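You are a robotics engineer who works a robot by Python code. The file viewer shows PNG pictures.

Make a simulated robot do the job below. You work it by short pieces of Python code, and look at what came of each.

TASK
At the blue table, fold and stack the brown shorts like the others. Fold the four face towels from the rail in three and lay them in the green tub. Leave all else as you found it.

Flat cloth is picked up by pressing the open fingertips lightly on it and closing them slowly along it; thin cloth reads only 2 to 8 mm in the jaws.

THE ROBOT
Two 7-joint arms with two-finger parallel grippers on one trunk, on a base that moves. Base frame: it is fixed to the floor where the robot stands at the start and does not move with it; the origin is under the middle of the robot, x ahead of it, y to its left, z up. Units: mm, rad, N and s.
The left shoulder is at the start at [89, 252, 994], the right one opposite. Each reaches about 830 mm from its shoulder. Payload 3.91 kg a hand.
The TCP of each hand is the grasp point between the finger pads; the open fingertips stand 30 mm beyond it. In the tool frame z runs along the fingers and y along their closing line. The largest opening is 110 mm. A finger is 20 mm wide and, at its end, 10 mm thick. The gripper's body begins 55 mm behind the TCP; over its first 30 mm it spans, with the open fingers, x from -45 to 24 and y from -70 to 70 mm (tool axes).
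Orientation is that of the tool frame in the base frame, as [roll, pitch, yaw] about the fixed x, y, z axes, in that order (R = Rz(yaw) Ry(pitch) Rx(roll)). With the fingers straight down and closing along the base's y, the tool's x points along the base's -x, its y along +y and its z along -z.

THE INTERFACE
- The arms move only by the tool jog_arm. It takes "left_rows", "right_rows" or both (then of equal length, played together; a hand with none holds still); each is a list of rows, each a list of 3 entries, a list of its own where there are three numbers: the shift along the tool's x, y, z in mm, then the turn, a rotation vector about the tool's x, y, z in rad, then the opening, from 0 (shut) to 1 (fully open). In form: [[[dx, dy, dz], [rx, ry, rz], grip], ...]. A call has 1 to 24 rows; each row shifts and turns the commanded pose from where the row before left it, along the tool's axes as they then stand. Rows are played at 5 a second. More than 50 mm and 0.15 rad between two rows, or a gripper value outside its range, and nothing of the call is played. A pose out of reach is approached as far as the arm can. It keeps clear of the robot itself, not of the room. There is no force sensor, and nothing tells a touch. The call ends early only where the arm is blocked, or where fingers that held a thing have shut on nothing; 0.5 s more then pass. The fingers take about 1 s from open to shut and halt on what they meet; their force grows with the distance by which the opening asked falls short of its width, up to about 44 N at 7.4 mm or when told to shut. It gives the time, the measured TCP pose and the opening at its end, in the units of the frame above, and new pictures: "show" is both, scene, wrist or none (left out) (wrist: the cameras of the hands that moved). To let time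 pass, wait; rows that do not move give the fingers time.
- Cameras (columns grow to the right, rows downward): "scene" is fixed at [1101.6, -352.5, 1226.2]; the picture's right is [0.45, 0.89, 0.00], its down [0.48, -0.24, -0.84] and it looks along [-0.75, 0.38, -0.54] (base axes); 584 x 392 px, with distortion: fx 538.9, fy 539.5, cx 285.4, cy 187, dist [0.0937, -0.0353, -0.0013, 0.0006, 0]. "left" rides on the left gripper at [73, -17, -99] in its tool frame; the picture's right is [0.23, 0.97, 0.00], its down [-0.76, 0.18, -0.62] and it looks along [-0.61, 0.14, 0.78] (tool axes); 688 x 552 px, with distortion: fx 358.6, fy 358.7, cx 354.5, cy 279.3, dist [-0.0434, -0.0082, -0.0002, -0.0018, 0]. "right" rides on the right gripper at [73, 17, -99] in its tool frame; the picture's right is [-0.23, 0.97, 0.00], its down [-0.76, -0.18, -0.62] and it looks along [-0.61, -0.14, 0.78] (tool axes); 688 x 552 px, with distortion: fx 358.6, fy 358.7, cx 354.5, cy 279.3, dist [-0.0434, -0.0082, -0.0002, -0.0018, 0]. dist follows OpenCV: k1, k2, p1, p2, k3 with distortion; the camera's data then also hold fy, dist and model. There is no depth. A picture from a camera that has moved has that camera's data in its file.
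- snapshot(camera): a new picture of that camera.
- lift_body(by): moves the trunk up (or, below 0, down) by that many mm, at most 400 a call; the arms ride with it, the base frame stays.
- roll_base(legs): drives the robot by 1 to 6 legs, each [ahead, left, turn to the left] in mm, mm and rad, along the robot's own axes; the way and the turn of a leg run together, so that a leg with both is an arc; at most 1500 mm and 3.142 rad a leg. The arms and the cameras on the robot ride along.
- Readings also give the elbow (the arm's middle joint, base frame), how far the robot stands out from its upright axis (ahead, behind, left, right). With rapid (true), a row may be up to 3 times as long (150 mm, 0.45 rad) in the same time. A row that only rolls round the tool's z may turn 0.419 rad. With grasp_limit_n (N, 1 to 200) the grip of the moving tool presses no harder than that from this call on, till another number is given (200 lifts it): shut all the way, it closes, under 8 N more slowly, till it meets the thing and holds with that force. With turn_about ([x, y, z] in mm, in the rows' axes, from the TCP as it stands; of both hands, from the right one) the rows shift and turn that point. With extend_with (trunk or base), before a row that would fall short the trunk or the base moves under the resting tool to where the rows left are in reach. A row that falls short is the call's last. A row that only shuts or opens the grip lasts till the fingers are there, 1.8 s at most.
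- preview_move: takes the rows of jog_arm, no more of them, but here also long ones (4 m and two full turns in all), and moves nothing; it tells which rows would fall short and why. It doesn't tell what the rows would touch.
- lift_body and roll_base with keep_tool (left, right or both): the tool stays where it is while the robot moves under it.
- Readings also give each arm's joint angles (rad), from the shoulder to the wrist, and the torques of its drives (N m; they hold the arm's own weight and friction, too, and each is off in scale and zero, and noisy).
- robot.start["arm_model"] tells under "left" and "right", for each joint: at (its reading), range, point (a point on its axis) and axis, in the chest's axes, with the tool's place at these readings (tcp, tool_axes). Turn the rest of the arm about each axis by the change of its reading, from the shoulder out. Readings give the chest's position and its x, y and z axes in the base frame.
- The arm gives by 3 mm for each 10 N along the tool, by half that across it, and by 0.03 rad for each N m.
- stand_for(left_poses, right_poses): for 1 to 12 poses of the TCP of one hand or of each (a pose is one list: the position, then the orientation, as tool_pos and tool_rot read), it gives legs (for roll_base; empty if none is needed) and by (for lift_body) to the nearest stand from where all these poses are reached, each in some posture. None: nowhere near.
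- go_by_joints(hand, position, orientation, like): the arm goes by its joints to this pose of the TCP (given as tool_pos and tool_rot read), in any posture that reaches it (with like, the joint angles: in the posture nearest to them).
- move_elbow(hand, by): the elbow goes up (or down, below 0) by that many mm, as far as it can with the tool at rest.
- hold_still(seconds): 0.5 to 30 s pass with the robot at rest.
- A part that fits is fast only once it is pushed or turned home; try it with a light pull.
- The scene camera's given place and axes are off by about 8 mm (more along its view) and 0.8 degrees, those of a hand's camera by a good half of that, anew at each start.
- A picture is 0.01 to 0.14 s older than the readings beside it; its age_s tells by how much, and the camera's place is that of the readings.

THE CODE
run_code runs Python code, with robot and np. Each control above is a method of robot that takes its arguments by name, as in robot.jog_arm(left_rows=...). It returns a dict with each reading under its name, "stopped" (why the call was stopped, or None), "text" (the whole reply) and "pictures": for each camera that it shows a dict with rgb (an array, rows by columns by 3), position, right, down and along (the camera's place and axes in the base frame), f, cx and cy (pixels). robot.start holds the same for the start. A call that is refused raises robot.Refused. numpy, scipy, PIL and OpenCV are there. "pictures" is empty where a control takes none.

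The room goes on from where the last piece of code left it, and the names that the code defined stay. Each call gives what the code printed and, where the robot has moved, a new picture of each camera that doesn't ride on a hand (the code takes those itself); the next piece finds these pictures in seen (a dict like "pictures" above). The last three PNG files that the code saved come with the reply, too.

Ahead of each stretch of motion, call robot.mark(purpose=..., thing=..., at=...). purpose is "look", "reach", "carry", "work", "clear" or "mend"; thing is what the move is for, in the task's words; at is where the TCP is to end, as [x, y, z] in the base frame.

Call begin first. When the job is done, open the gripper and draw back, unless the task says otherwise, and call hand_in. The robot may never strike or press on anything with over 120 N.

Request:
begin()

```text
The code runs in /workdir/runs/start0.
time_s: 0.0
left_tool_pos: [479.8, 204.0, 967.4]
left_tool_rot: [3.138, -0.009, -3.138]
left_width: 110.1
left_joint angles: [2.646, 0.773, -1.637, 1.873, 1.957, -1.716, 1.121]
left_joint torques: [15.95, -3.25, 9.68, -2.33, -0.26, 0.13, -0.06]
left_elbow: [322.8, 462.9, 1104.0]
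right_tool_pos: [427.4, -228.8, 897.6]
right_tool_rot: [-3.14, 0.003, 3.133]
right_width: 110.1
right_joint angles: [2.421, 0.955, -1.513, 2.175, 1.808, -1.693, 1.248]
right_joint torques: [11.12, -1.39, 5.69, -1.48, -0.08, 0.06, -0.02]
right_elbow: [299.8, -505.9, 1043.1]
trunk travel left (down, up): [-253.0, 262.0]
robot x, y, heading: [-0.2, -1.5, -0.001]
stands out: [530.0, 320.0, 530.0, 570.0]
chest position: [72.7, -0.1, 1005.7]
chest axes: [[0.8084, 0.0, -0.5887], [0.0, 1.0, 0.0], [0.5887, 0.0, 0.8084]]
at 0 s; pictures: scene
```

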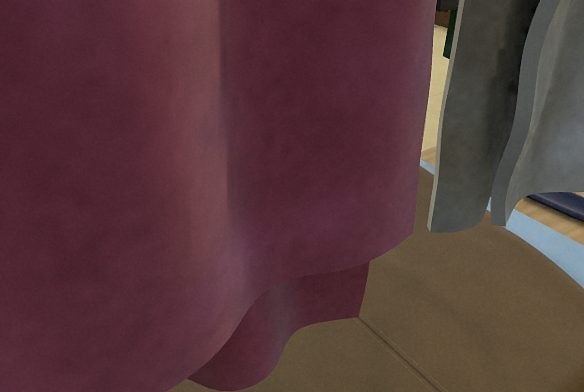

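```python
from PIL import Image
import cv2, json
def save(p,name):
    Image.fromarray(p['rgb']).save(name)
print(robot.start.keys())
print(robot.start['arm_model'])
P={}
for c in ['left','right','scene']:
    r=robot.snapshot(camera=c)
    p=r['pictures'][c]; P[c]=p
    print({k:v for k,v in p.items() if k!='rgb'})
    save(p,c+'.png')
print(r['text'])
```

```text
dict_keys(['stopped', 'text', 'time_s', 'left_tool_pos', 'left_tool_rot', 'left_width', 'left_joint angles', 'left_joint torques', 'left_elbow', 'right_tool_pos', 'right_tool_rot', 'right_width', 'right_joint angles', 'right_joint torques', 'right_elbow', 'trunk travel left (down, up)', 'robot x, y, heading', 'stands out', 'chest position', 'chest axes', 'pictures', 'arm_model'])
{'left': {'at': [2.64627, 0.77353, -1.63712, 1.87344, 1.95617, -1.71583, 1.11963], 'range': [[-1.15192, 2.96706], [-0.40143, 2.56563], [-2.56563, 2.56563], [0.03491, 2.51327], [-2.86234, 2.86234], [-2.00713, 2.00713], [-3.00197, 3.00197]], 'point': [[20.0, 182.0, 0.0], [20.0, 252.0, 0.0], [54.0, 321.8, 62.8], [144.9, 463.1, 226.9], [184.7, 389.3, 286.3], [241.2, 203.5, 363.2], [273.2, 203.6, 318.4]], 'axis': [[0.0, -1.0, 0.0], [-0.8798, 0.0, 0.4753], [-0.34, -0.6987, -0.6294], [0.8558, 0.0475, -0.5151], [-0.2707, 0.8896, -0.3679], [-0.7301, -0.4388, -0.5238], [-0.5817, -0.0032, 0.8134]], 'slides': [False, False, False, False, False, False, False], 'tcp': [351.8, 204.1, 208.6], 'tool_axes': [[-0.8134, -0.0031, -0.5817], [-0.0044, 1.0, 0.0008], [0.5817, 0.0032, -0.8134]]}, 'right': {'at': [2.4213, 0.95522, -1.5132, 2.17538, 1.80816, -1.69297, 1.24774], 'range': [[-1.15192, 2.96706], [-0.40143, 2.56563], [-2.56563, 2.56563], [0.03491, 2.51327], [-2.86234, 2.86234], [-2.00713, 2.00713], [-3.00197, 3.00197]], 'point': [[20.0, -182.0, 0.0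], [20.0, -252.0, 0.0], [58.0, -333.5, 43.3], [161.6, -506.4, 164.0], [198.1, -424.5, 214.1], [237.9, -228.4, 274.4], [270.4, -228.6, 230.1]], 'axis': [[0.0, -1.0, 0.0], [0.7516, 0.0, -0.6597], [0.3809, -0.8164, 0.434], [-0.7813, -0.0332, 0.6233], [0.1902, 0.9384, 0.2885], [0.7615, -0.3265, 0.56], [0.5919, -0.002, -0.806]], 'slides': [False, False, False, False, False, False, False], 'tcp': [350.3, -228.8, 121.2], 'tool_axes': [[-0.806, 0.0095, -0.5919], [0.0088, 1.0, 0.004], [0.5919, -0.002, -0.806]]}}
{'position': array([ 407.6,  185.7, 1066.7]), 'right': array([-0.2305,  0.973 ,  0.0048]), 'down': array([0.7664, 0.1785, 0.617 ]), 'along': array([ 0.5995,  0.1459, -0.7869]), 'f': 358.6, 'cx': 354.5, 'cy': 279.3, 'fy': 358.7, 'dist': array([-0.0434, -0.0082, -0.0002, -0.0018,  0.    ]), 'model': 'radial', 'age_s': 0.093}
{'position': array([ 354.4, -210. ,  995.4]), 'right': array([ 0.2364,  0.9716, -0.0014]), 'down': array([ 0.7575, -0.1834,  0.6266]), 'along': array([ 0.6085, -0.1491, -0.7794]), 'f': 358.6, 'cx': 354.5, 'cy': 279.3, 'fy': 358.7, 'dist': array([-0.0434, -0.0082, -0.0002, -0.0018,  0.    ]), 'model': 'radial', 'age_s': 0.118}
{'position': array([1101.6, -352.5, 1226.2]), 'right': array([0.4524, 0.8918, 0.    ]), 'down': array([ 0.4798, -0.2434, -0.8429]), 'along': array([-0.7518,  0.3813, -0.538 ]), 'f': 538.9, 'cx': 285.4, 'cy': 187.0, 'fy': 539.5, 'dist': array([ 0.0937, -0.0353, -0.0013,  0.0006,  0.    ]), 'model': 'radial', 'age_s': 0.107}
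taken
at 0 s; pictures: left.png, right.png, scene.png
```

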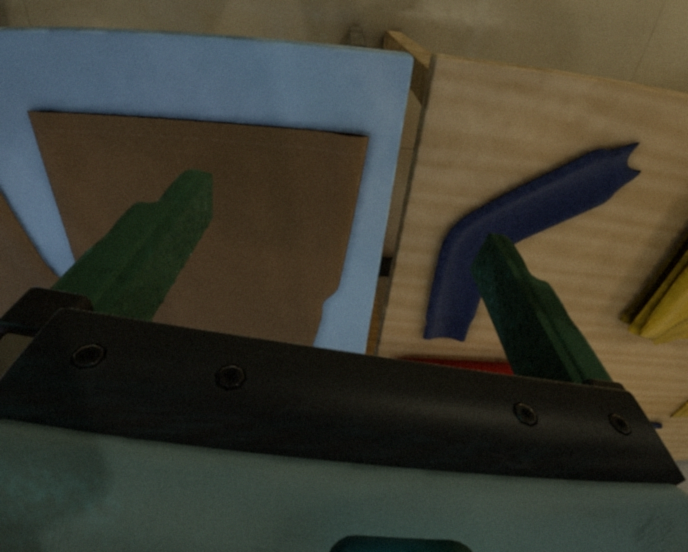

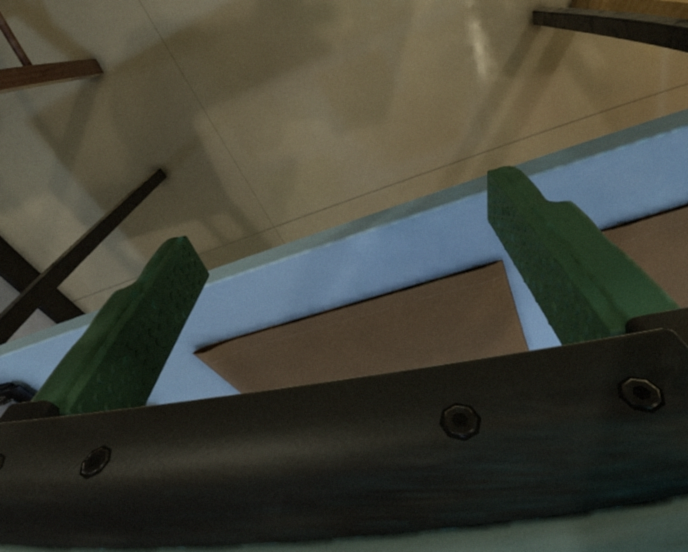

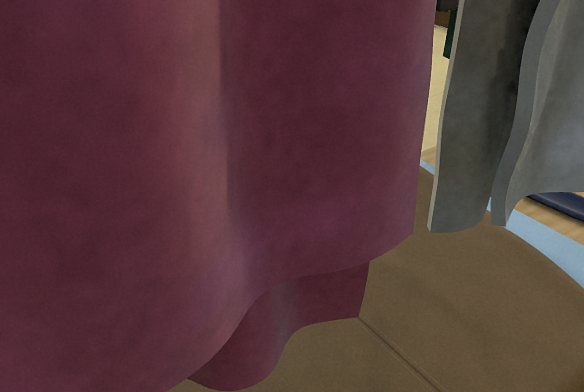

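```python
from scipy.spatial.transform import Rotation as Rot
import pickle
def K(p): return np.array([[p['f'],0,p['cx']],[0,p.get('fy',p['f']),p['cy']],[0,0,1]])
def Rc(p): 
    M=np.array([p['right'],p['down'],p['along']],float).T
    u,s,vt=np.linalg.svd(M); return u@vt
def ray(p,uv):
    uv=np.array(uv,float).reshape(-1,1,2)
    n=cv2.undistortPoints(uv,K(p),np.array(p['dist'],float)).reshape(-1,2)
    d=np.c_[n,np.ones(len(n))]@Rc(p).T
    return d/np.linalg.norm(d,axis=1)[:,None]
def onz(p,uv,z):
    d=ray(p,uv); o=np.array(p['position'],float)
    return o+d*((z-o[2])/d[:,2])[:,None]
def onplane(p,uv,ax,val):
    d=ray(p,uv); o=np.array(p['position'],float)
    return o+d*((val-o[ax])/d[:,ax])[:,None]
def proj(p,X):
    X=np.array(X,float).reshape(-1,3)
    c=(X-np.array(p['position']))@Rc(p)
    x=c[:,0]/c[:,2]; y=c[:,1]/c[:,2]; k1,k2,p1,p2,k3=p['dist']
    r2=x*x+y*y; f=1+k1*r2+k2*r2*r2
    xd=x*f+2*p1*x*y+p2*(r2+2*x*x); yd=y*f+p1*(r2+2*y*y)+2*p2*x*y
    out=np.c_[xd*p['f']+p['cx'],yd*p.get('fy',p['f'])+p['cy']]
    out[(c[:,2]<=0)|(r2>2.2)]=-1e4
    return out
def tri(obs):
    A=np.zeros((3,3));b=np.zeros(3)
    for p,uv in obs:
        d=ray(p,uv)[0];M=np.eye(3)-np.outer(d,d);A+=M;b+=M@np.array(p['position'])
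    X=np.linalg.solve(A,b)
    return X,[np.round(proj(p,X)[0]-uv,1) for p,uv in obs]
np.set_printoptions(precision=1,suppress=True,linewidth=160)
for z in [700,720,740,760,780,800]:
    print(z,onz(P['left'],[(5,32),(200,38),(410,57)],z)[:,:2].tolist(),onz(P['right'],[(210,283),(480,193),(680,128)],z)[:,:2].round().tolist())
P0=dict(P)
```

```text
700 [[484.03991896920127, -115.12862717286202], [458.68258875225735, 62.32381883767218], [431.97637230710416, 244.1387767535308]] [[554.0, -418.0], [515.0, -134.0], [493.0, 34.0]]
720 [[479.87084785007386, -98.72128454003615], [455.89651900847457, 69.05281699214873], [430.6468728630298, 240.95149686514623]] [[540.0, -404.0], [505.0, -139.0], [483.0, 17.0]]
740 [[475.70177673094645, -82.31394190721028], [453.1104492646918, 75.7818151466253], [429.31737341895536, 237.7642169767617]] [[527.0, -390.0], [494.0, -145.0], [474.0, 1.0]]
760 [[471.53270561181904, -65.90659927438446], [450.324379520909, 82.51081330110186], [427.987873974881, 234.57693708837712]] [[513.0, -376.0], [483.0, -150.0], [465.0, -16.0]]
780 [[467.36363449269163, -49.499256641558645], [447.53830977712624, 89.23981145557843], [426.65837453080655, 231.38965719999257]] [[500.0, -362.0], [472.0, -155.0], [455.0, -32.0]]
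800 [[463.19456337356416, -33.09191400873277], [444.75224003334347, 95.96880961005499], [425.3288750867322, 228.20237731160802]] [[486.0, -348.0], [461.0, -160.0], [446.0, -49.0]]
at 0 s; pictures: none, as the robot has not moved
```

```python
R0=np.diag([-1.,1,-1])
def ori(yaw=0,tilt=0,roll=0):
    # degrees: yaw about base z, tilt forward, roll = lean of the fingers to the left
    return Rot.from_euler('z',yaw,degrees=True).as_matrix()@Rot.from_euler('y',-tilt,degrees=True).as_matrix()@Rot.from_euler('x',roll,degrees=True).as_matrix()@R0
S={'r':robot.start}
def upd(r):
    S['r']=r
    return r
def cur(h):
    r=S['r']; return np.array(r[h+'_tool_pos'],float),Rot.from_euler('xyz',r[h+'_tool_rot']).as_matrix()
CMD={h:[*cur(h),1.0] for h in ['left','right']}
def sync():
    for h in CMD: CMD[h][0],CMD[h][1]=cur(h)
def slerp(Ra,Rb,t): return Ra@Rot.from_rotvec(Rot.from_matrix(Ra.T@Rb).as_rotvec()*t).as_matrix()
def plan(left=None,right=None,step=45,rstep=0.14):
    # waypoints: (pos,R,grip[,n]); None keeps; both lists run in step with each other
    W={'left':left,'right':right}; hs=[h for h in W if W[h] is not None]
    n=max(len(W[h]) for h in hs)
    st={h:list(CMD[h]) for h in hs}; out={h:[] for h in hs}
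    for i in range(n):
        tg={};m=1
        for h in hs:
            w=W[h][i] if i<len(W[h]) and W[h][i] is not None else (None,None,None)
            p=st[h][0] if w[0] is None else np.array(w[0],float)
            R=st[h][1] if w[1] is None else w[1]
            g=st[h][2] if w[2] is None else w[2]
            tg[h]=(p,R,g)
            m=max(m,int(np.ceil(np.linalg.norm(p-st[h][0])/step-1e-9)),int(np.ceil(np.linalg.norm(Rot.from_matrix(st[h][1].T@R).as_rotvec())/rstep-1e-9)),w[3] if len(w)>3 else 1)
        for h in hs:
            p0,Ra,g0=st[h];p,R,g=tg[h]
            for k in range(1,m+1):
                t=k/m; out[h].append((p0+(p-p0)*t,slerp(Ra,R,t),g0+(g-g0)*t))
            st[h]=list(tg[h])
    return out
def torows(start,poses):
    rows=[];p0,Ra=start[0],start[1]
    for p,R,g in poses:
        rows.append([(Ra.T@(p-p0)).tolist(),Rot.from_matrix(Ra.T@R).as_rotvec().tolist(),float(min(1,max(0,g)))]);p0,Ra=p,R
    return rows
def status(r=None):
    r=r or S['r']
    for h in ['left','right']:
        p,R=cur(h)
        print(h,p,'err',p-CMD[h][0],'rot err %.3f'%np.linalg.norm(Rot.from_matrix(CMD[h][1].T@R).as_rotvec()),'w',r[h+'_width'],'q',np.round(r[h+'_joint angles'],2).tolist(),'elb',r[h+'_elbow'])
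    print('t',r['time_s'],'base',r['robot x, y, heading'],'chest',r['chest position'],'trunk',r['trunk travel left (down, up)'],'stopped',r['stopped'])
def play(out,show='none',quiet=False,**kw):
    hs=list(out); N=len(out[hs[0]]); r=None
    for a in range(0,N,24):
        args={h+'_rows':torows(CMD[h],out[h][a:a+24]) for h in hs}
        r=upd(robot.jog_arm(**args,show=show if a+24>=N else 'none',**kw))
        for h in hs: CMD[h]=list(out[h][a:a+24][-1])
        if r['stopped']:
            print('STOPPED',r['text']); 
            status(); sync(); return r
    if not quiet: status()
    return r
def go(left=None,right=None,step=45,rstep=0.14,**kw): return play(plan(left,right,step,rstep),**kw)
def prev(left=None,right=None):
    out=plan(left,right,1e4,3.0)
    r=robot.preview_move(**{h+'_rows':torows(CMD[h],out[h]) for h in out}); print(r['text']); return r
PIC={}
def snap(c,name=None,flip=True,scale=1):
    p=robot.snapshot(camera=c)['pictures'][c]
    if name:
        PIC[name]=p
        im=p['rgb']
        if scale!=1: im=cv2.resize(im,None,fx=scale,fy=scale,interpolation=cv2.INTER_CUBIC)
        Image.fromarray(im[::-1,::-1] if (flip and c!='scene') else im).save(name+'.png')
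    return p
def unf(uv): 
    uv=np.array(uv,float); return np.array([687,551])-uv
L=[([400,200,1200],ori(-10,55),1)];Rr=[([400,-280,1230],ori(0,15),1)]
prev(L,Rr)
```

```text
right hand would fall short: row 1 (row 1: joint 1, 6 at its end (1 is at the shoulder); short by 91.0 mm and 0.07 rad; another posture of the arm reaches the last pose; with extend_with the robot looks for a place from which the rows are in reach)
at 0 s; pictures: scene
```

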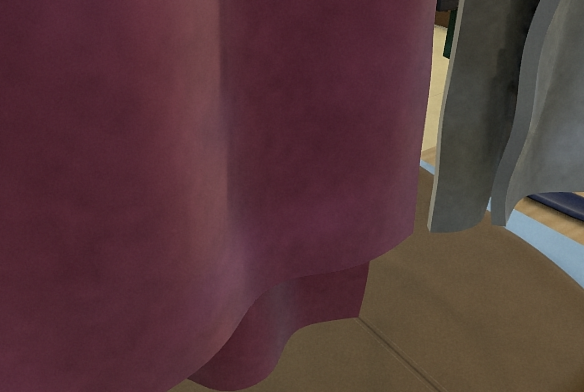

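```python
for z,t in [(1180,25),(1150,20),(1200,30)]:
    prev([([400,200,1200],ori(-10,58),1)],[([430,-280,z],ori(-5,t),1)])
```

```text
every row is in reach
every row is in reach
right hand would fall short: row 1 (row 1: joint 1, 6 at its end (1 is at the shoulder); short by 11.0 mm and 0.017 rad; another posture of the arm reaches the last pose; with extend_with the robot looks for a place from which the rows are in reach)
at 0 s; pictures: scene
```

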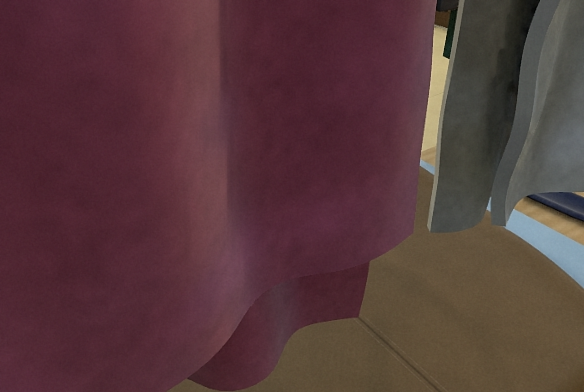

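```python
robot.mark(purpose='look',thing='blue table, shorts, rail and green tub',at=[430,-280,1180])
r=go([([400,200,1200],ori(-10,58),1)],[([430,-280,1180],ori(-5,25),1)])
snap('left','L1',scale=1.5);snap('right','R1',scale=1.5)
```

```text
left [ 399.8  199.9 1199.9] err [-0.2 -0.1 -0.1] rot err 0.004 w 110.1 q [2.85, 0.89, -1.03, 2.21, 1.59, -1.77, 1.17] elb [263.0, 493.9, 1144.9]
right [ 431.4 -279.8 1178.5] err [ 1.4  0.2 -1.5] rot err 0.010 w 110.1 q [2.96, 0.9, -1.34, 1.81, 1.89, -2.01, 1.08] elb [250.8, -493.9, 1157.9]
t 2.2 base [-0.1, -1.5, -0.001] chest [73.1, -0.2, 1005.6] trunk [-253.0, 262.0] stopped None
at 2 s; pictures: scene, L1.png, R1.png
```

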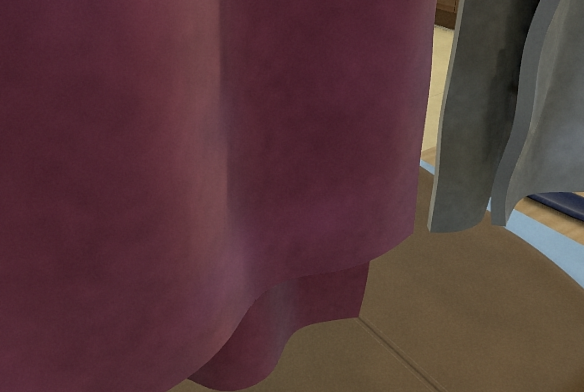

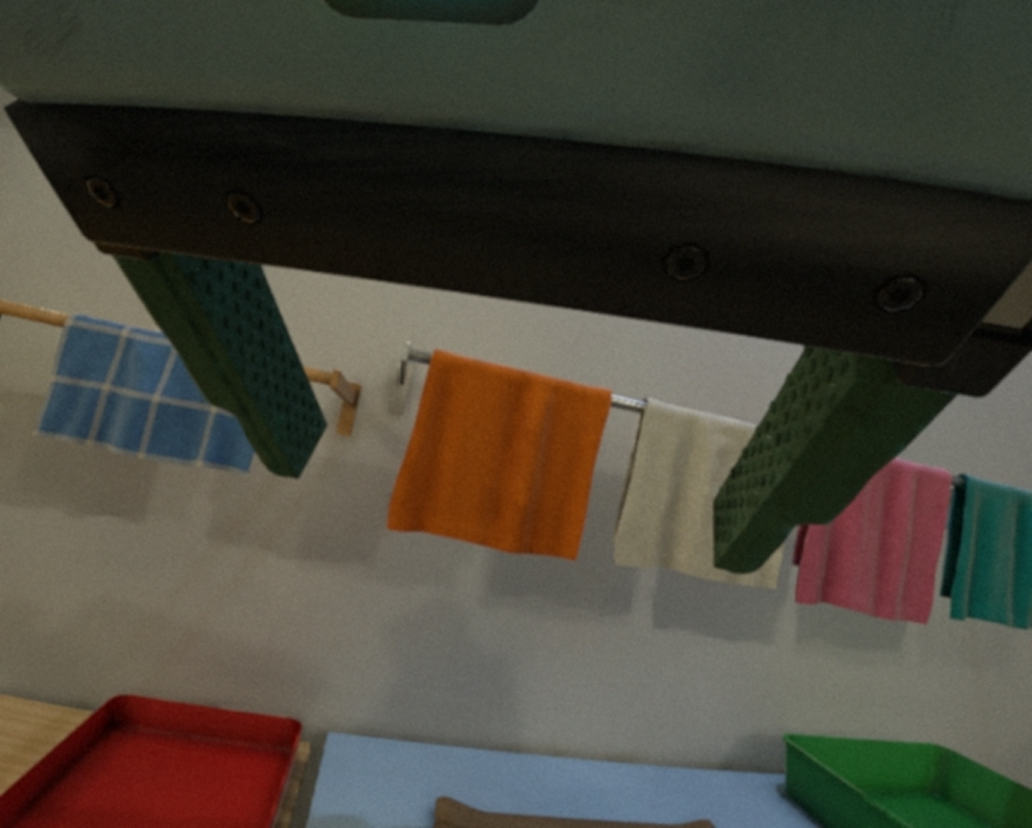

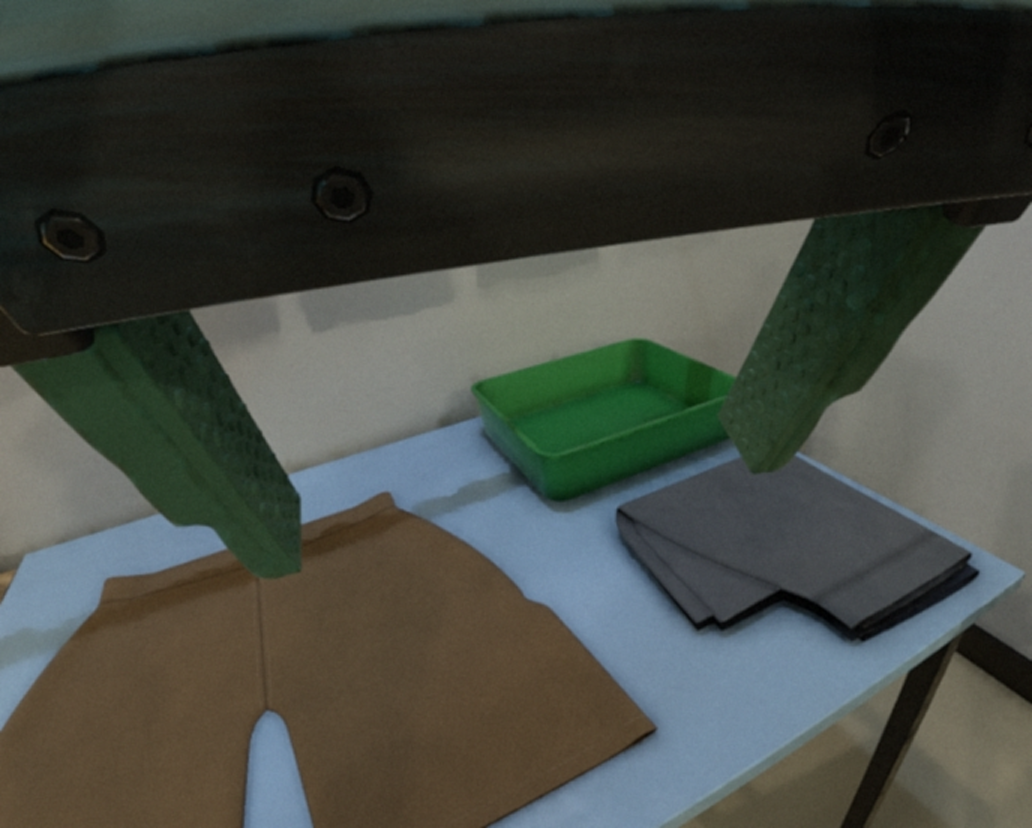

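```python
def ortho(p,z,xr,yr,s=1.0,name=None,grid=100,T=None,gain=1.0):
    # top view: up = +x, left = +y ; T: 3x3 2D transform from the working frame to base
    xs=np.arange(xr[1],xr[0],-1/s); ys=np.arange(yr[1],yr[0],-1/s)
    X,Y=np.meshgrid(xs,ys,indexing='ij')
    Q=np.c_[X.ravel(),Y.ravel(),np.ones(X.size)]
    if T is not None: Q=Q@T.T
    Q[:,2]=z
    uv=proj(p,Q).reshape(*X.shape,2).astype(np.float32)
    im=cv2.remap(p['rgb'],uv[...,0],uv[...,1],cv2.INTER_CUBIC)
    im=np.clip(im.astype(float)*gain,0,255).astype(np.uint8)
    if grid:
        ov=im.copy()
        for x in range(int(np.ceil(xr[0]/grid))*grid,int(xr[1]),grid):
            v=int(round((xr[1]-x)*s)); cv2.line(ov,(0,v),(im.shape[1],v),(255,255,0),1); cv2.putText(im,str(x),(2,v-2),0,0.4,(255,255,0),1);cv2.putText(ov,str(x),(2,v-2),0,0.4,(255,255,0),1)
        for y in range(int(np.ceil(yr[0]/grid))*grid,int(yr[1]),grid):
            u=int(round((yr[1]-y)*s)); cv2.line(ov,(u,0),(u,im.shape[0]),(255,255,0),1); cv2.putText(im,str(y),(u+2,12),0,0.4,(255,255,0),1);cv2.putText(ov,str(y),(u+2,12),0,0.4,(255,255,0),1)
        im=cv2.addWeighted(ov,0.3,im,0.7,0)
    if name: Image.fromarray(im).save(name+'.png')
    return im
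def crop(p,box,name,s=4,flip=True,gain=1.0,gamma=1.0):
    # box in the flipped picture's pixels (scale 1)
    im=p['rgb'][::-1,::-1] if flip else p['rgb']
    x0,y0,x1,y1=box
    im=cv2.resize(np.ascontiguousarray(im[y0:y1,x0:x1]),None,fx=s,fy=s,interpolation=cv2.INTER_CUBIC)
    im=np.clip(255*(im/255.*gain)**gamma,0,255).astype(np.uint8)
    Image.fromarray(im).save(name+'.png')
ortho(PIC['R1'],760,(400,1300),(-1050,350),0.9,'o1',gain=1.3)
crop(PIC['R1'],(395,290,688,445),'c1',4,gain=1.3,gamma=0.7)
crop(PIC['L1'],(240,210,688,440),'c2',2.8,gain=1.3)
```

```text
at 2 s; pictures: o1.png, c1.png, c2.png
```

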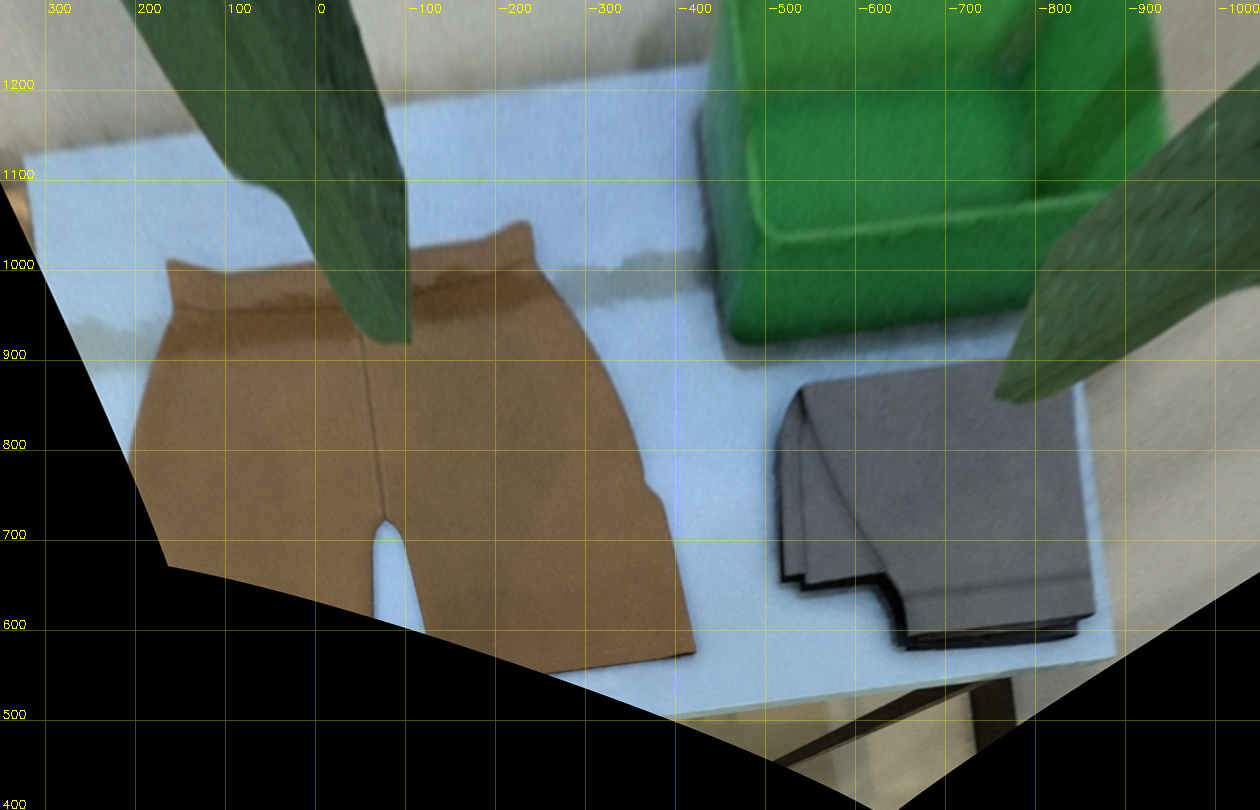

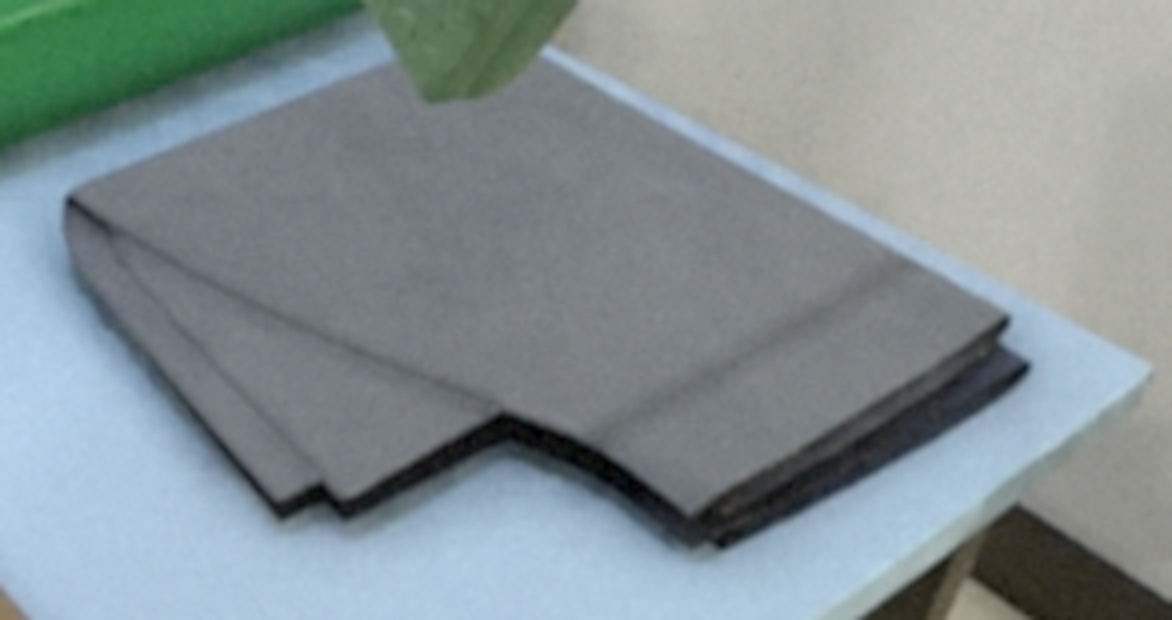

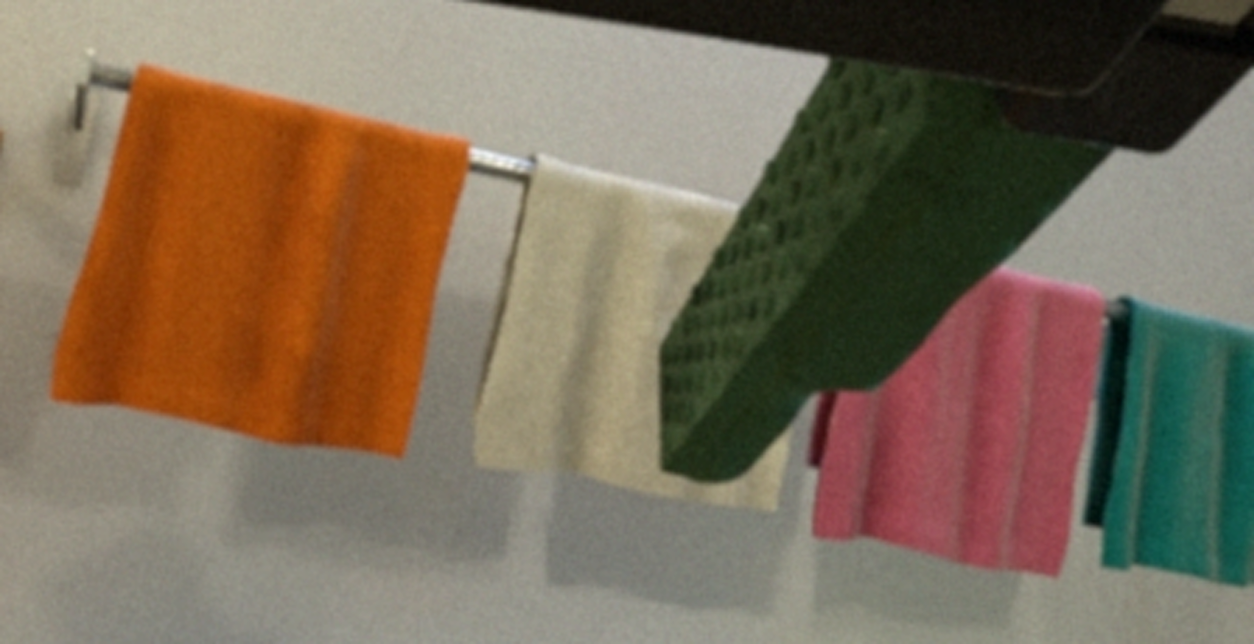

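```python
PIC['L0']=P0['left'];PIC['R0']=P0['right'];PIC['S0']=P0['scene']
def gcrop(p,box,s=4,flip=True,gain=1.3,gamma=0.8,tick=10):
    im=p['rgb'][::-1,::-1] if flip else p['rgb']
    x0,y0,x1,y1=box
    im=cv2.resize(np.ascontiguousarray(im[y0:y1,x0:x1]),None,fx=s,fy=s,interpolation=cv2.INTER_CUBIC)
    im=np.clip(255*(im/255.*gain)**gamma,0,255).astype(np.uint8)
    for x in range((x0//tick+1)*tick,x1,tick):
        u=int((x-x0+.5)*s); cv2.line(im,(u,0),(u,6),(255,255,0),1)
        if x%(2*tick)==0: cv2.putText(im,str(x),(u-12,18),0,0.4,(255,255,0),1)
    for y in range((y0//tick+1)*tick,y1,tick):
        v=int((y-y0+.5)*s); cv2.line(im,(0,v),(6,v),(255,255,0),1)
        if y%(2*tick)==0: cv2.putText(im,str(y),(8,v+4),0,0.4,(255,255,0),1)
    return im
def sv(im,name): Image.fromarray(im).save(name+'.png')
def F(n,uv): return (PIC[n],unf(uv))
# right hem outer corner
print(tri([F('R1',(655/1.5,730/1.5)),(PIC['R0'],(194,352))]))
print('far left table corner',tri([F('R1',(24/1.5,553/1.5)),F('L1',(326/1.5,733/1.5))]))
print('waist left',tri([F('R1',(105/1.5,578/1.5)),F('L1',(438/1.5,798/1.5))]))
print('waist right',tri([F('R1',(388/1.5,492/1.5)),F('L1',(710/1.5,821/1.5))]))
print('tub far left',tri([F('R1',(473/1.5,385/1.5)),F('L1',(786/1.5,736/1.5))]))
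print('tub far right',tri([F('R1',(640/1.5,340/1.5)),F('L1',(938/1.5,744/1.5))]))
print('crotch',tri([F('R1',(268/1.5,710/1.5)),(PIC['S0'],(358,318))]))
for n in ['L0','R0']:
    ortho(PIC[n],760,(380,900),(-550,450),1.2,'o'+n,gain=1.6)
sv(gcrop(PIC['R1'],(0,300,460,552),2.8),'c1')
```

```text
(array([ 561.1, -409.8,  788.6]), [array([1.7, 1. ]), array([-2.1, -1.3])])
far left table corner (array([1144.5,  340. ,  740.2]), [array([-1.3, -3.8]), array([-0.8,  4.6])])
waist left (array([999.6, 160.4, 759.4]), [array([-1.2, -3.6]), array([-0.3,  4.6])])
waist right (array([1065.1, -238.6,  743.1]), [array([-0.8, -2.3]), array([0.5, 3.2])])
tub far left (array([1209.2, -429.3,  826. ]), [array([-1. , -3.1]), array([0.6, 3.9])])
tub far right (array([1305. , -827.3,  805.8]), [array([-0.6, -1.8]), array([0.6, 2.2])])
crotch (array([732., -72., 749.]), [array([2.3, 0.2]), array([-2.5,  1.5])])
at 2 s; pictures: oL0.png, oR0.png, c1.png
```

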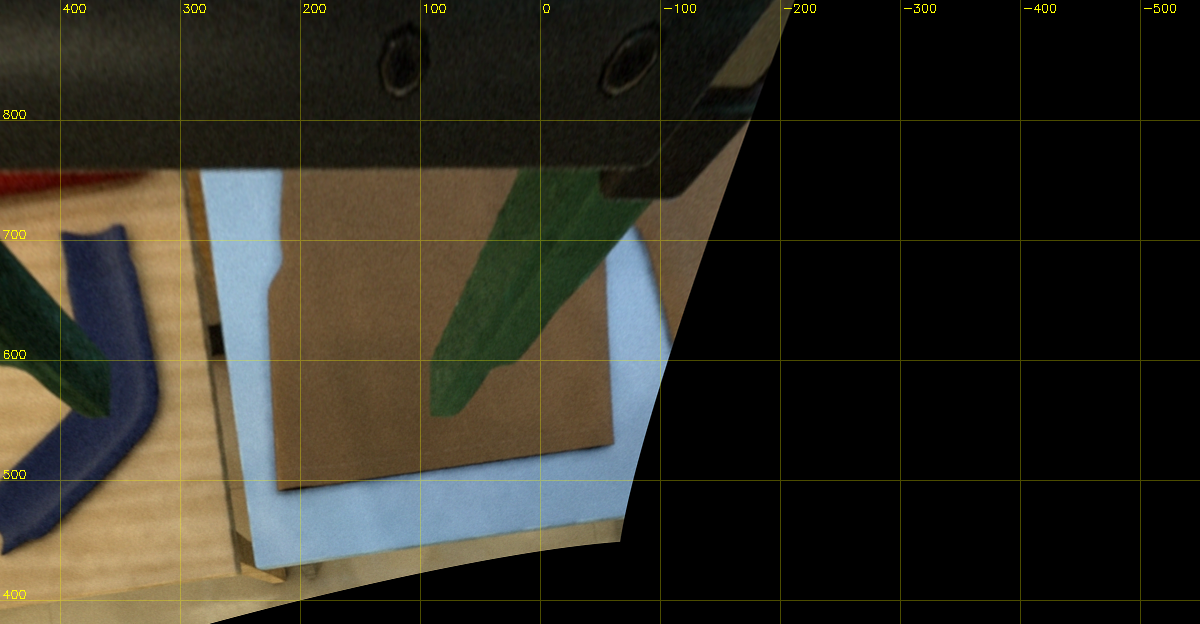

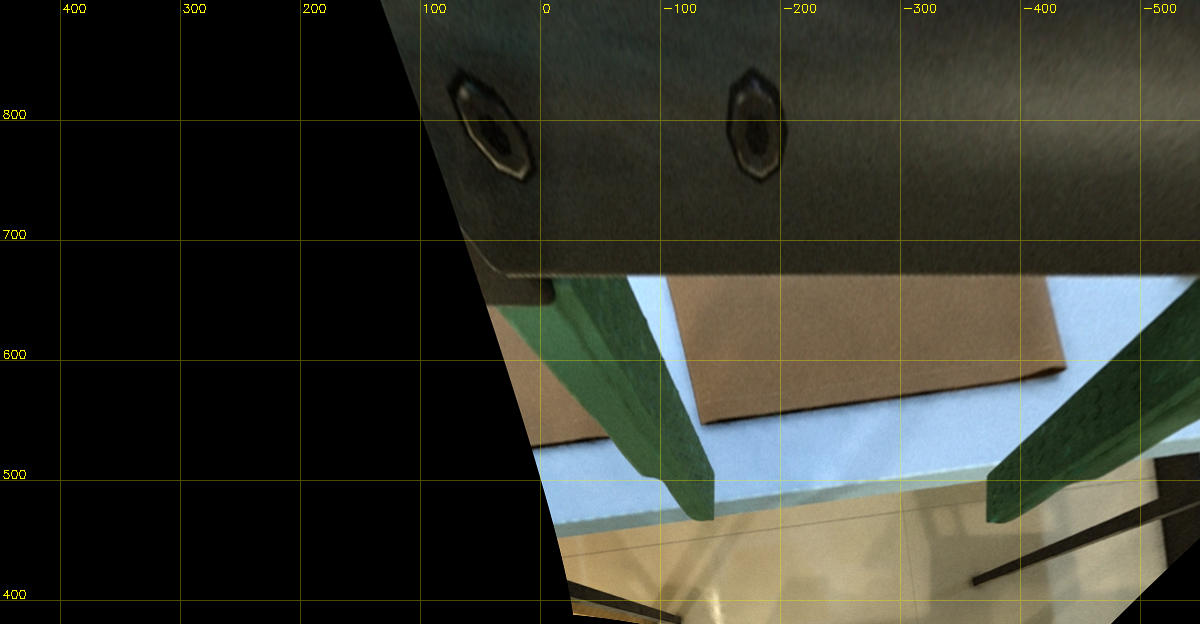

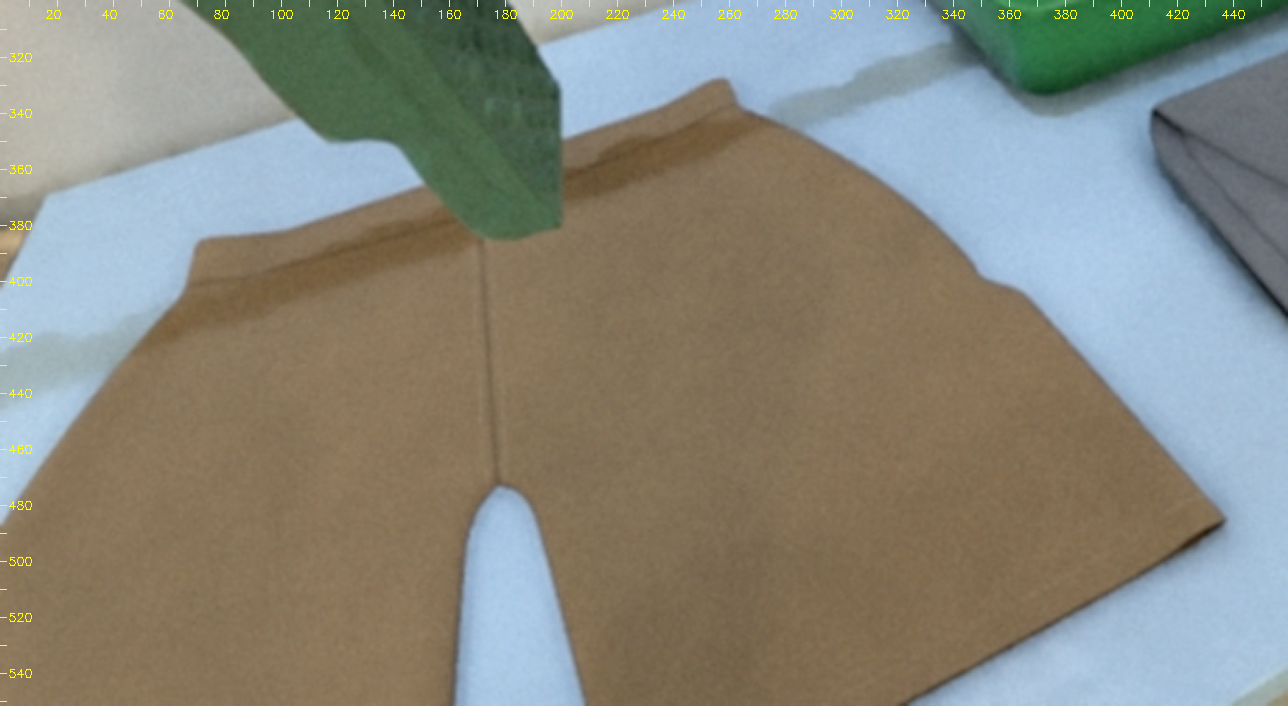

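```python
TH=np.radians(7.6); TO=np.array([428.,236.])
def W(u,v,z): 
    return np.array([TO[0]+u*np.cos(TH)-v*np.sin(TH),TO[1]+u*np.sin(TH)+v*np.cos(TH),z])
def iW(X):
    X=np.array(X,float); d=X[...,:2]-TO
    return np.stack([d[...,0]*np.cos(TH)+d[...,1]*np.sin(TH),-d[...,0]*np.sin(TH)+d[...,1]*np.cos(TH),X[...,2]],-1)
def TW(): return np.array([[np.cos(TH),-np.sin(TH),TO[0]],[np.sin(TH),np.cos(TH),TO[1]],[0,0,1]])
def O(yaw=0,tilt=0,roll=0): return ori(yaw+np.degrees(TH),tilt,roll)
def onu(p,uv,u):
    d=ray(p,uv); o=np.array(p['position'],float); n=np.array([np.cos(TH),np.sin(TH),0])
    t=(u-iW(o)[0])/(d@n); return iW(o+d*t[:,None])
for nm,a,b in [('pink back',(796,565),(414,232)),('pink front',(797,603),(360,315)),('cream front',(777,589),(430,232))]:
    X,e=tri([F('L1',np.array(a)/1.5),(PIC['S0'],b)]);print(nm,iW(X),e)
print('scene cam',iW(PIC['S0']['position']))
pts=np.array([(410,355),(433,351),(611,391),(388,528),(576,558),(648,398),(615,563),(777,589),(950,471),(797,603),(926,624),(962,476),(950,619)])/1.5
for u in [530,560]: print(onu(PIC['L1'],unf(pts),u))
def pose6(p,R): return list(map(float,p))+Rot.from_matrix(R).as_euler('xyz').tolist()
print(robot.stand_for(left_poses=[pose6(W(540,-540,790),O(0,0)),pose6(W(540,-150,790),O(0,0))])['text'])
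print(robot.stand_for(left_poses=[pose6(W(540,-540,790),O(0,30)),pose6(W(540,-150,790),O(0,30))],right_poses=[pose6(W(80,-660,790),O(0,0)),pose6(W(80,-40,790),O(0,0))])['text'])
print(robot.stand_for(left_poses=[pose6(W(1540,-540,790),O(0,0))])['text'])
```

```text
pink back [ 505.8 -573.4 1130.3] [array([1.6, 0.7]), array([-11.5,   1.1])]
pink front [ 488.3 -571.3 1081.3] [array([0.7, 0.2]), array([-3.4, -0.2])]
cream front [ 481.5 -531.2 1097. ] [array([0.8, 0.4]), array([-3.9,  0.6])]
scene cam [ 589.8 -672.4 1226.2]
[[ 530.    -2.7 1302.5]
 [ 530.   -30.  1314.1]
 [ 530.  -274.9 1314.5]
 [ 530.   -20.3 1085.3]
 [ 530.  -267.2 1087.6]
 [ 530.  -329.4 1316.5]
 [ 530.  -322.2 1089.5]
 [ 530.  -572.8 1089.3]
 [ 530.  -860.4 1311.7]
 [ 530.  -609.3 1074. ]
 [ 530.  -849.9 1069.8]
 [ 530.  -886.6 1308.3]
 [ 530.  -897.5 1082.4]]
[[ 560.    -2.3 1307.5]
 [ 560.   -30.8 1319.5]
 [ 560.  -286.4 1320. ]
 [ 560.   -20.7 1080.7]
 [ 560.  -278.4 1083.1]
 [ 560.  -343.3 1322. ]
 [ 560.  -335.8 1085.1]
 [ 560.  -597.4 1084.9]
 [ 560.  -897.6 1317. ]
 [ 560.  -635.5 1068.9]
 [ 560.  -886.6 1064.6]
 [ 560.  -924.9 1313.4]
 [ 560.  -936.3 1077.7]]
legs: [[375.0, -300.0, 0.0], [0.0, 0.0, -0.262]]
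by: 0.0
legs: None
by: None
legs: None
by: None
at 2 s; pictures: scene
```

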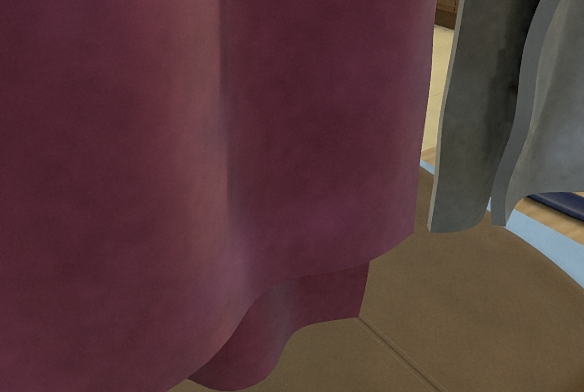

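```python
L=[([460,170,1100],ori(-10,22),1)];Rr=[([470,-330,1060],ori(125,0),1)]
r=prev(L,Rr)
if 'every row' in r['text']:
    robot.mark(purpose='look',thing='room between the robot and the blue table',at=Rr[0][0])
    go(L,Rr)
    snap('left','L2',scale=1.5);snap('right','R2',scale=1.5)
```

```text
every row is in reach
left [ 460.3  170.4 1099. ] err [ 0.3  0.4 -1. ] rot err 0.006 w 110.1 q [2.66, 0.7, -1.2, 1.92, 1.8, -1.88, 1.11] elb [328.7, 444.0, 1124.9]
right [ 470.  -329.9 1059.7] err [ 0.   0.1 -0.3] rot err 0.006 w 110.1 q [2.78, 0.98, -1.55, 1.71, 1.98, -2.01, -1.36] elb [265.0, -512.0, 1108.0]
t 6.0 base [-0.1, -1.5, -0.001] chest [73.0, -0.1, 1005.4] trunk [-253.0, 262.0] stopped None
at 6 s; pictures: scene, L2.png, R2.png
```

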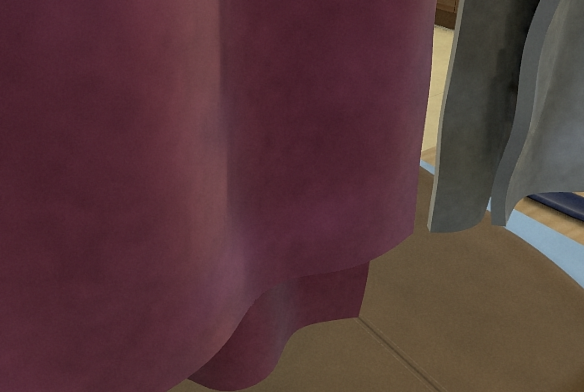

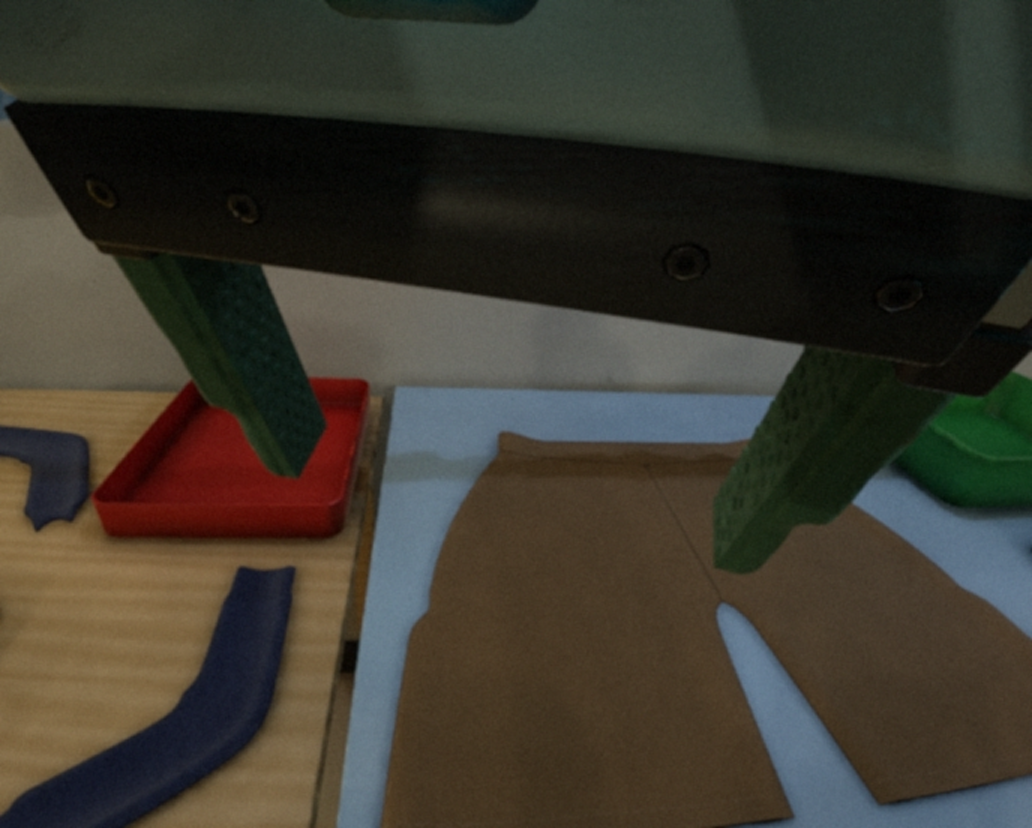

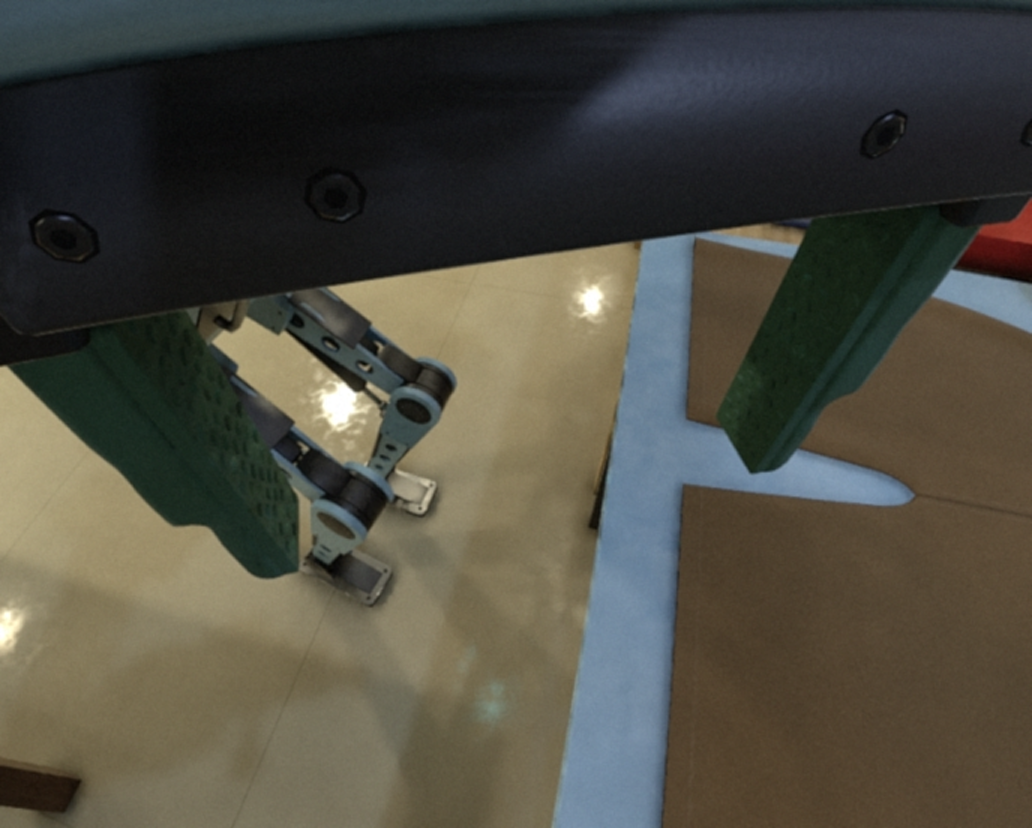

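```python
p=PIC['R2']
print('toes',onz(p,unf(np.array([(372,603),(392,570),(425,516),(438,484)])/1.5),10))
for y in [-190,-160,-130]: print('r knee',y,onplane(p,unf(np.array([(338,520),(362,540),(240,400)])/1.5),1,y))
for y in [50,80,110]: print('l knee',y,onplane(p,unf(np.array([(414,407),(438,418),(300,322)])/1.5),1,y))
for y in [-100,-50,0]: print('pelvis',y,onplane(p,unf(np.array([(240,315),(205,335)])/1.5),1,y))
sv(gcrop(PIC['R2'],(100,170,450,420),3.5),'c1')
sv(gcrop(PIC['R2'],(400,140,688,400),4),'c2')
sv(gcrop(PIC['L2'],(220,240,688,552),2.8,gain=1.6),'c3')
```

```text
toes [[ 103.1 -151.7   10. ]
 [ 107.6  -70.9   10. ]
 [ 116.1   74.7   10. ]
 [ 106.7  164.1   10. ]]
r knee -190 [[ 192.3 -190.   538.6]
 [ 218.6 -190.   500.8]
 [ 140.3 -190.   756.3]]
r knee -160 [[ 148.1 -160.   449.5]
 [ 178.2 -160.   406.2]
 [  88.6 -160.   698.5]]
r knee -130 [[ 103.9 -130.   360.3]
 [ 137.8 -130.   311.6]
 [  37.  -130.   640.6]]
l knee 50 [[167.2  50.  476.3]
 [209.5  50.  467.6]
 [-11.7  50.  601.5]]
l knee 80 [[144.9  80.  430.7]
 [190.2  80.  421.4]
 [-45.9  80.  564.2]]
l knee 110 [[122.7 110.  385.1]
 [170.8 110.  375.2]
 [-80.1 110.  527. ]]
pelvis -100 [[  73.5 -100.   769.4]
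 [  -7.9 -100.   710.9]]
pelvis -50 [[  2.2 -50.  704.3]
 [-92.8 -50.  635.9]]
pelvis 0 [[ -69.1    0.   639.1]
 [-177.8    0.   561. ]]
at 6 s; pictures: c1.png, c2.png, c3.png
```

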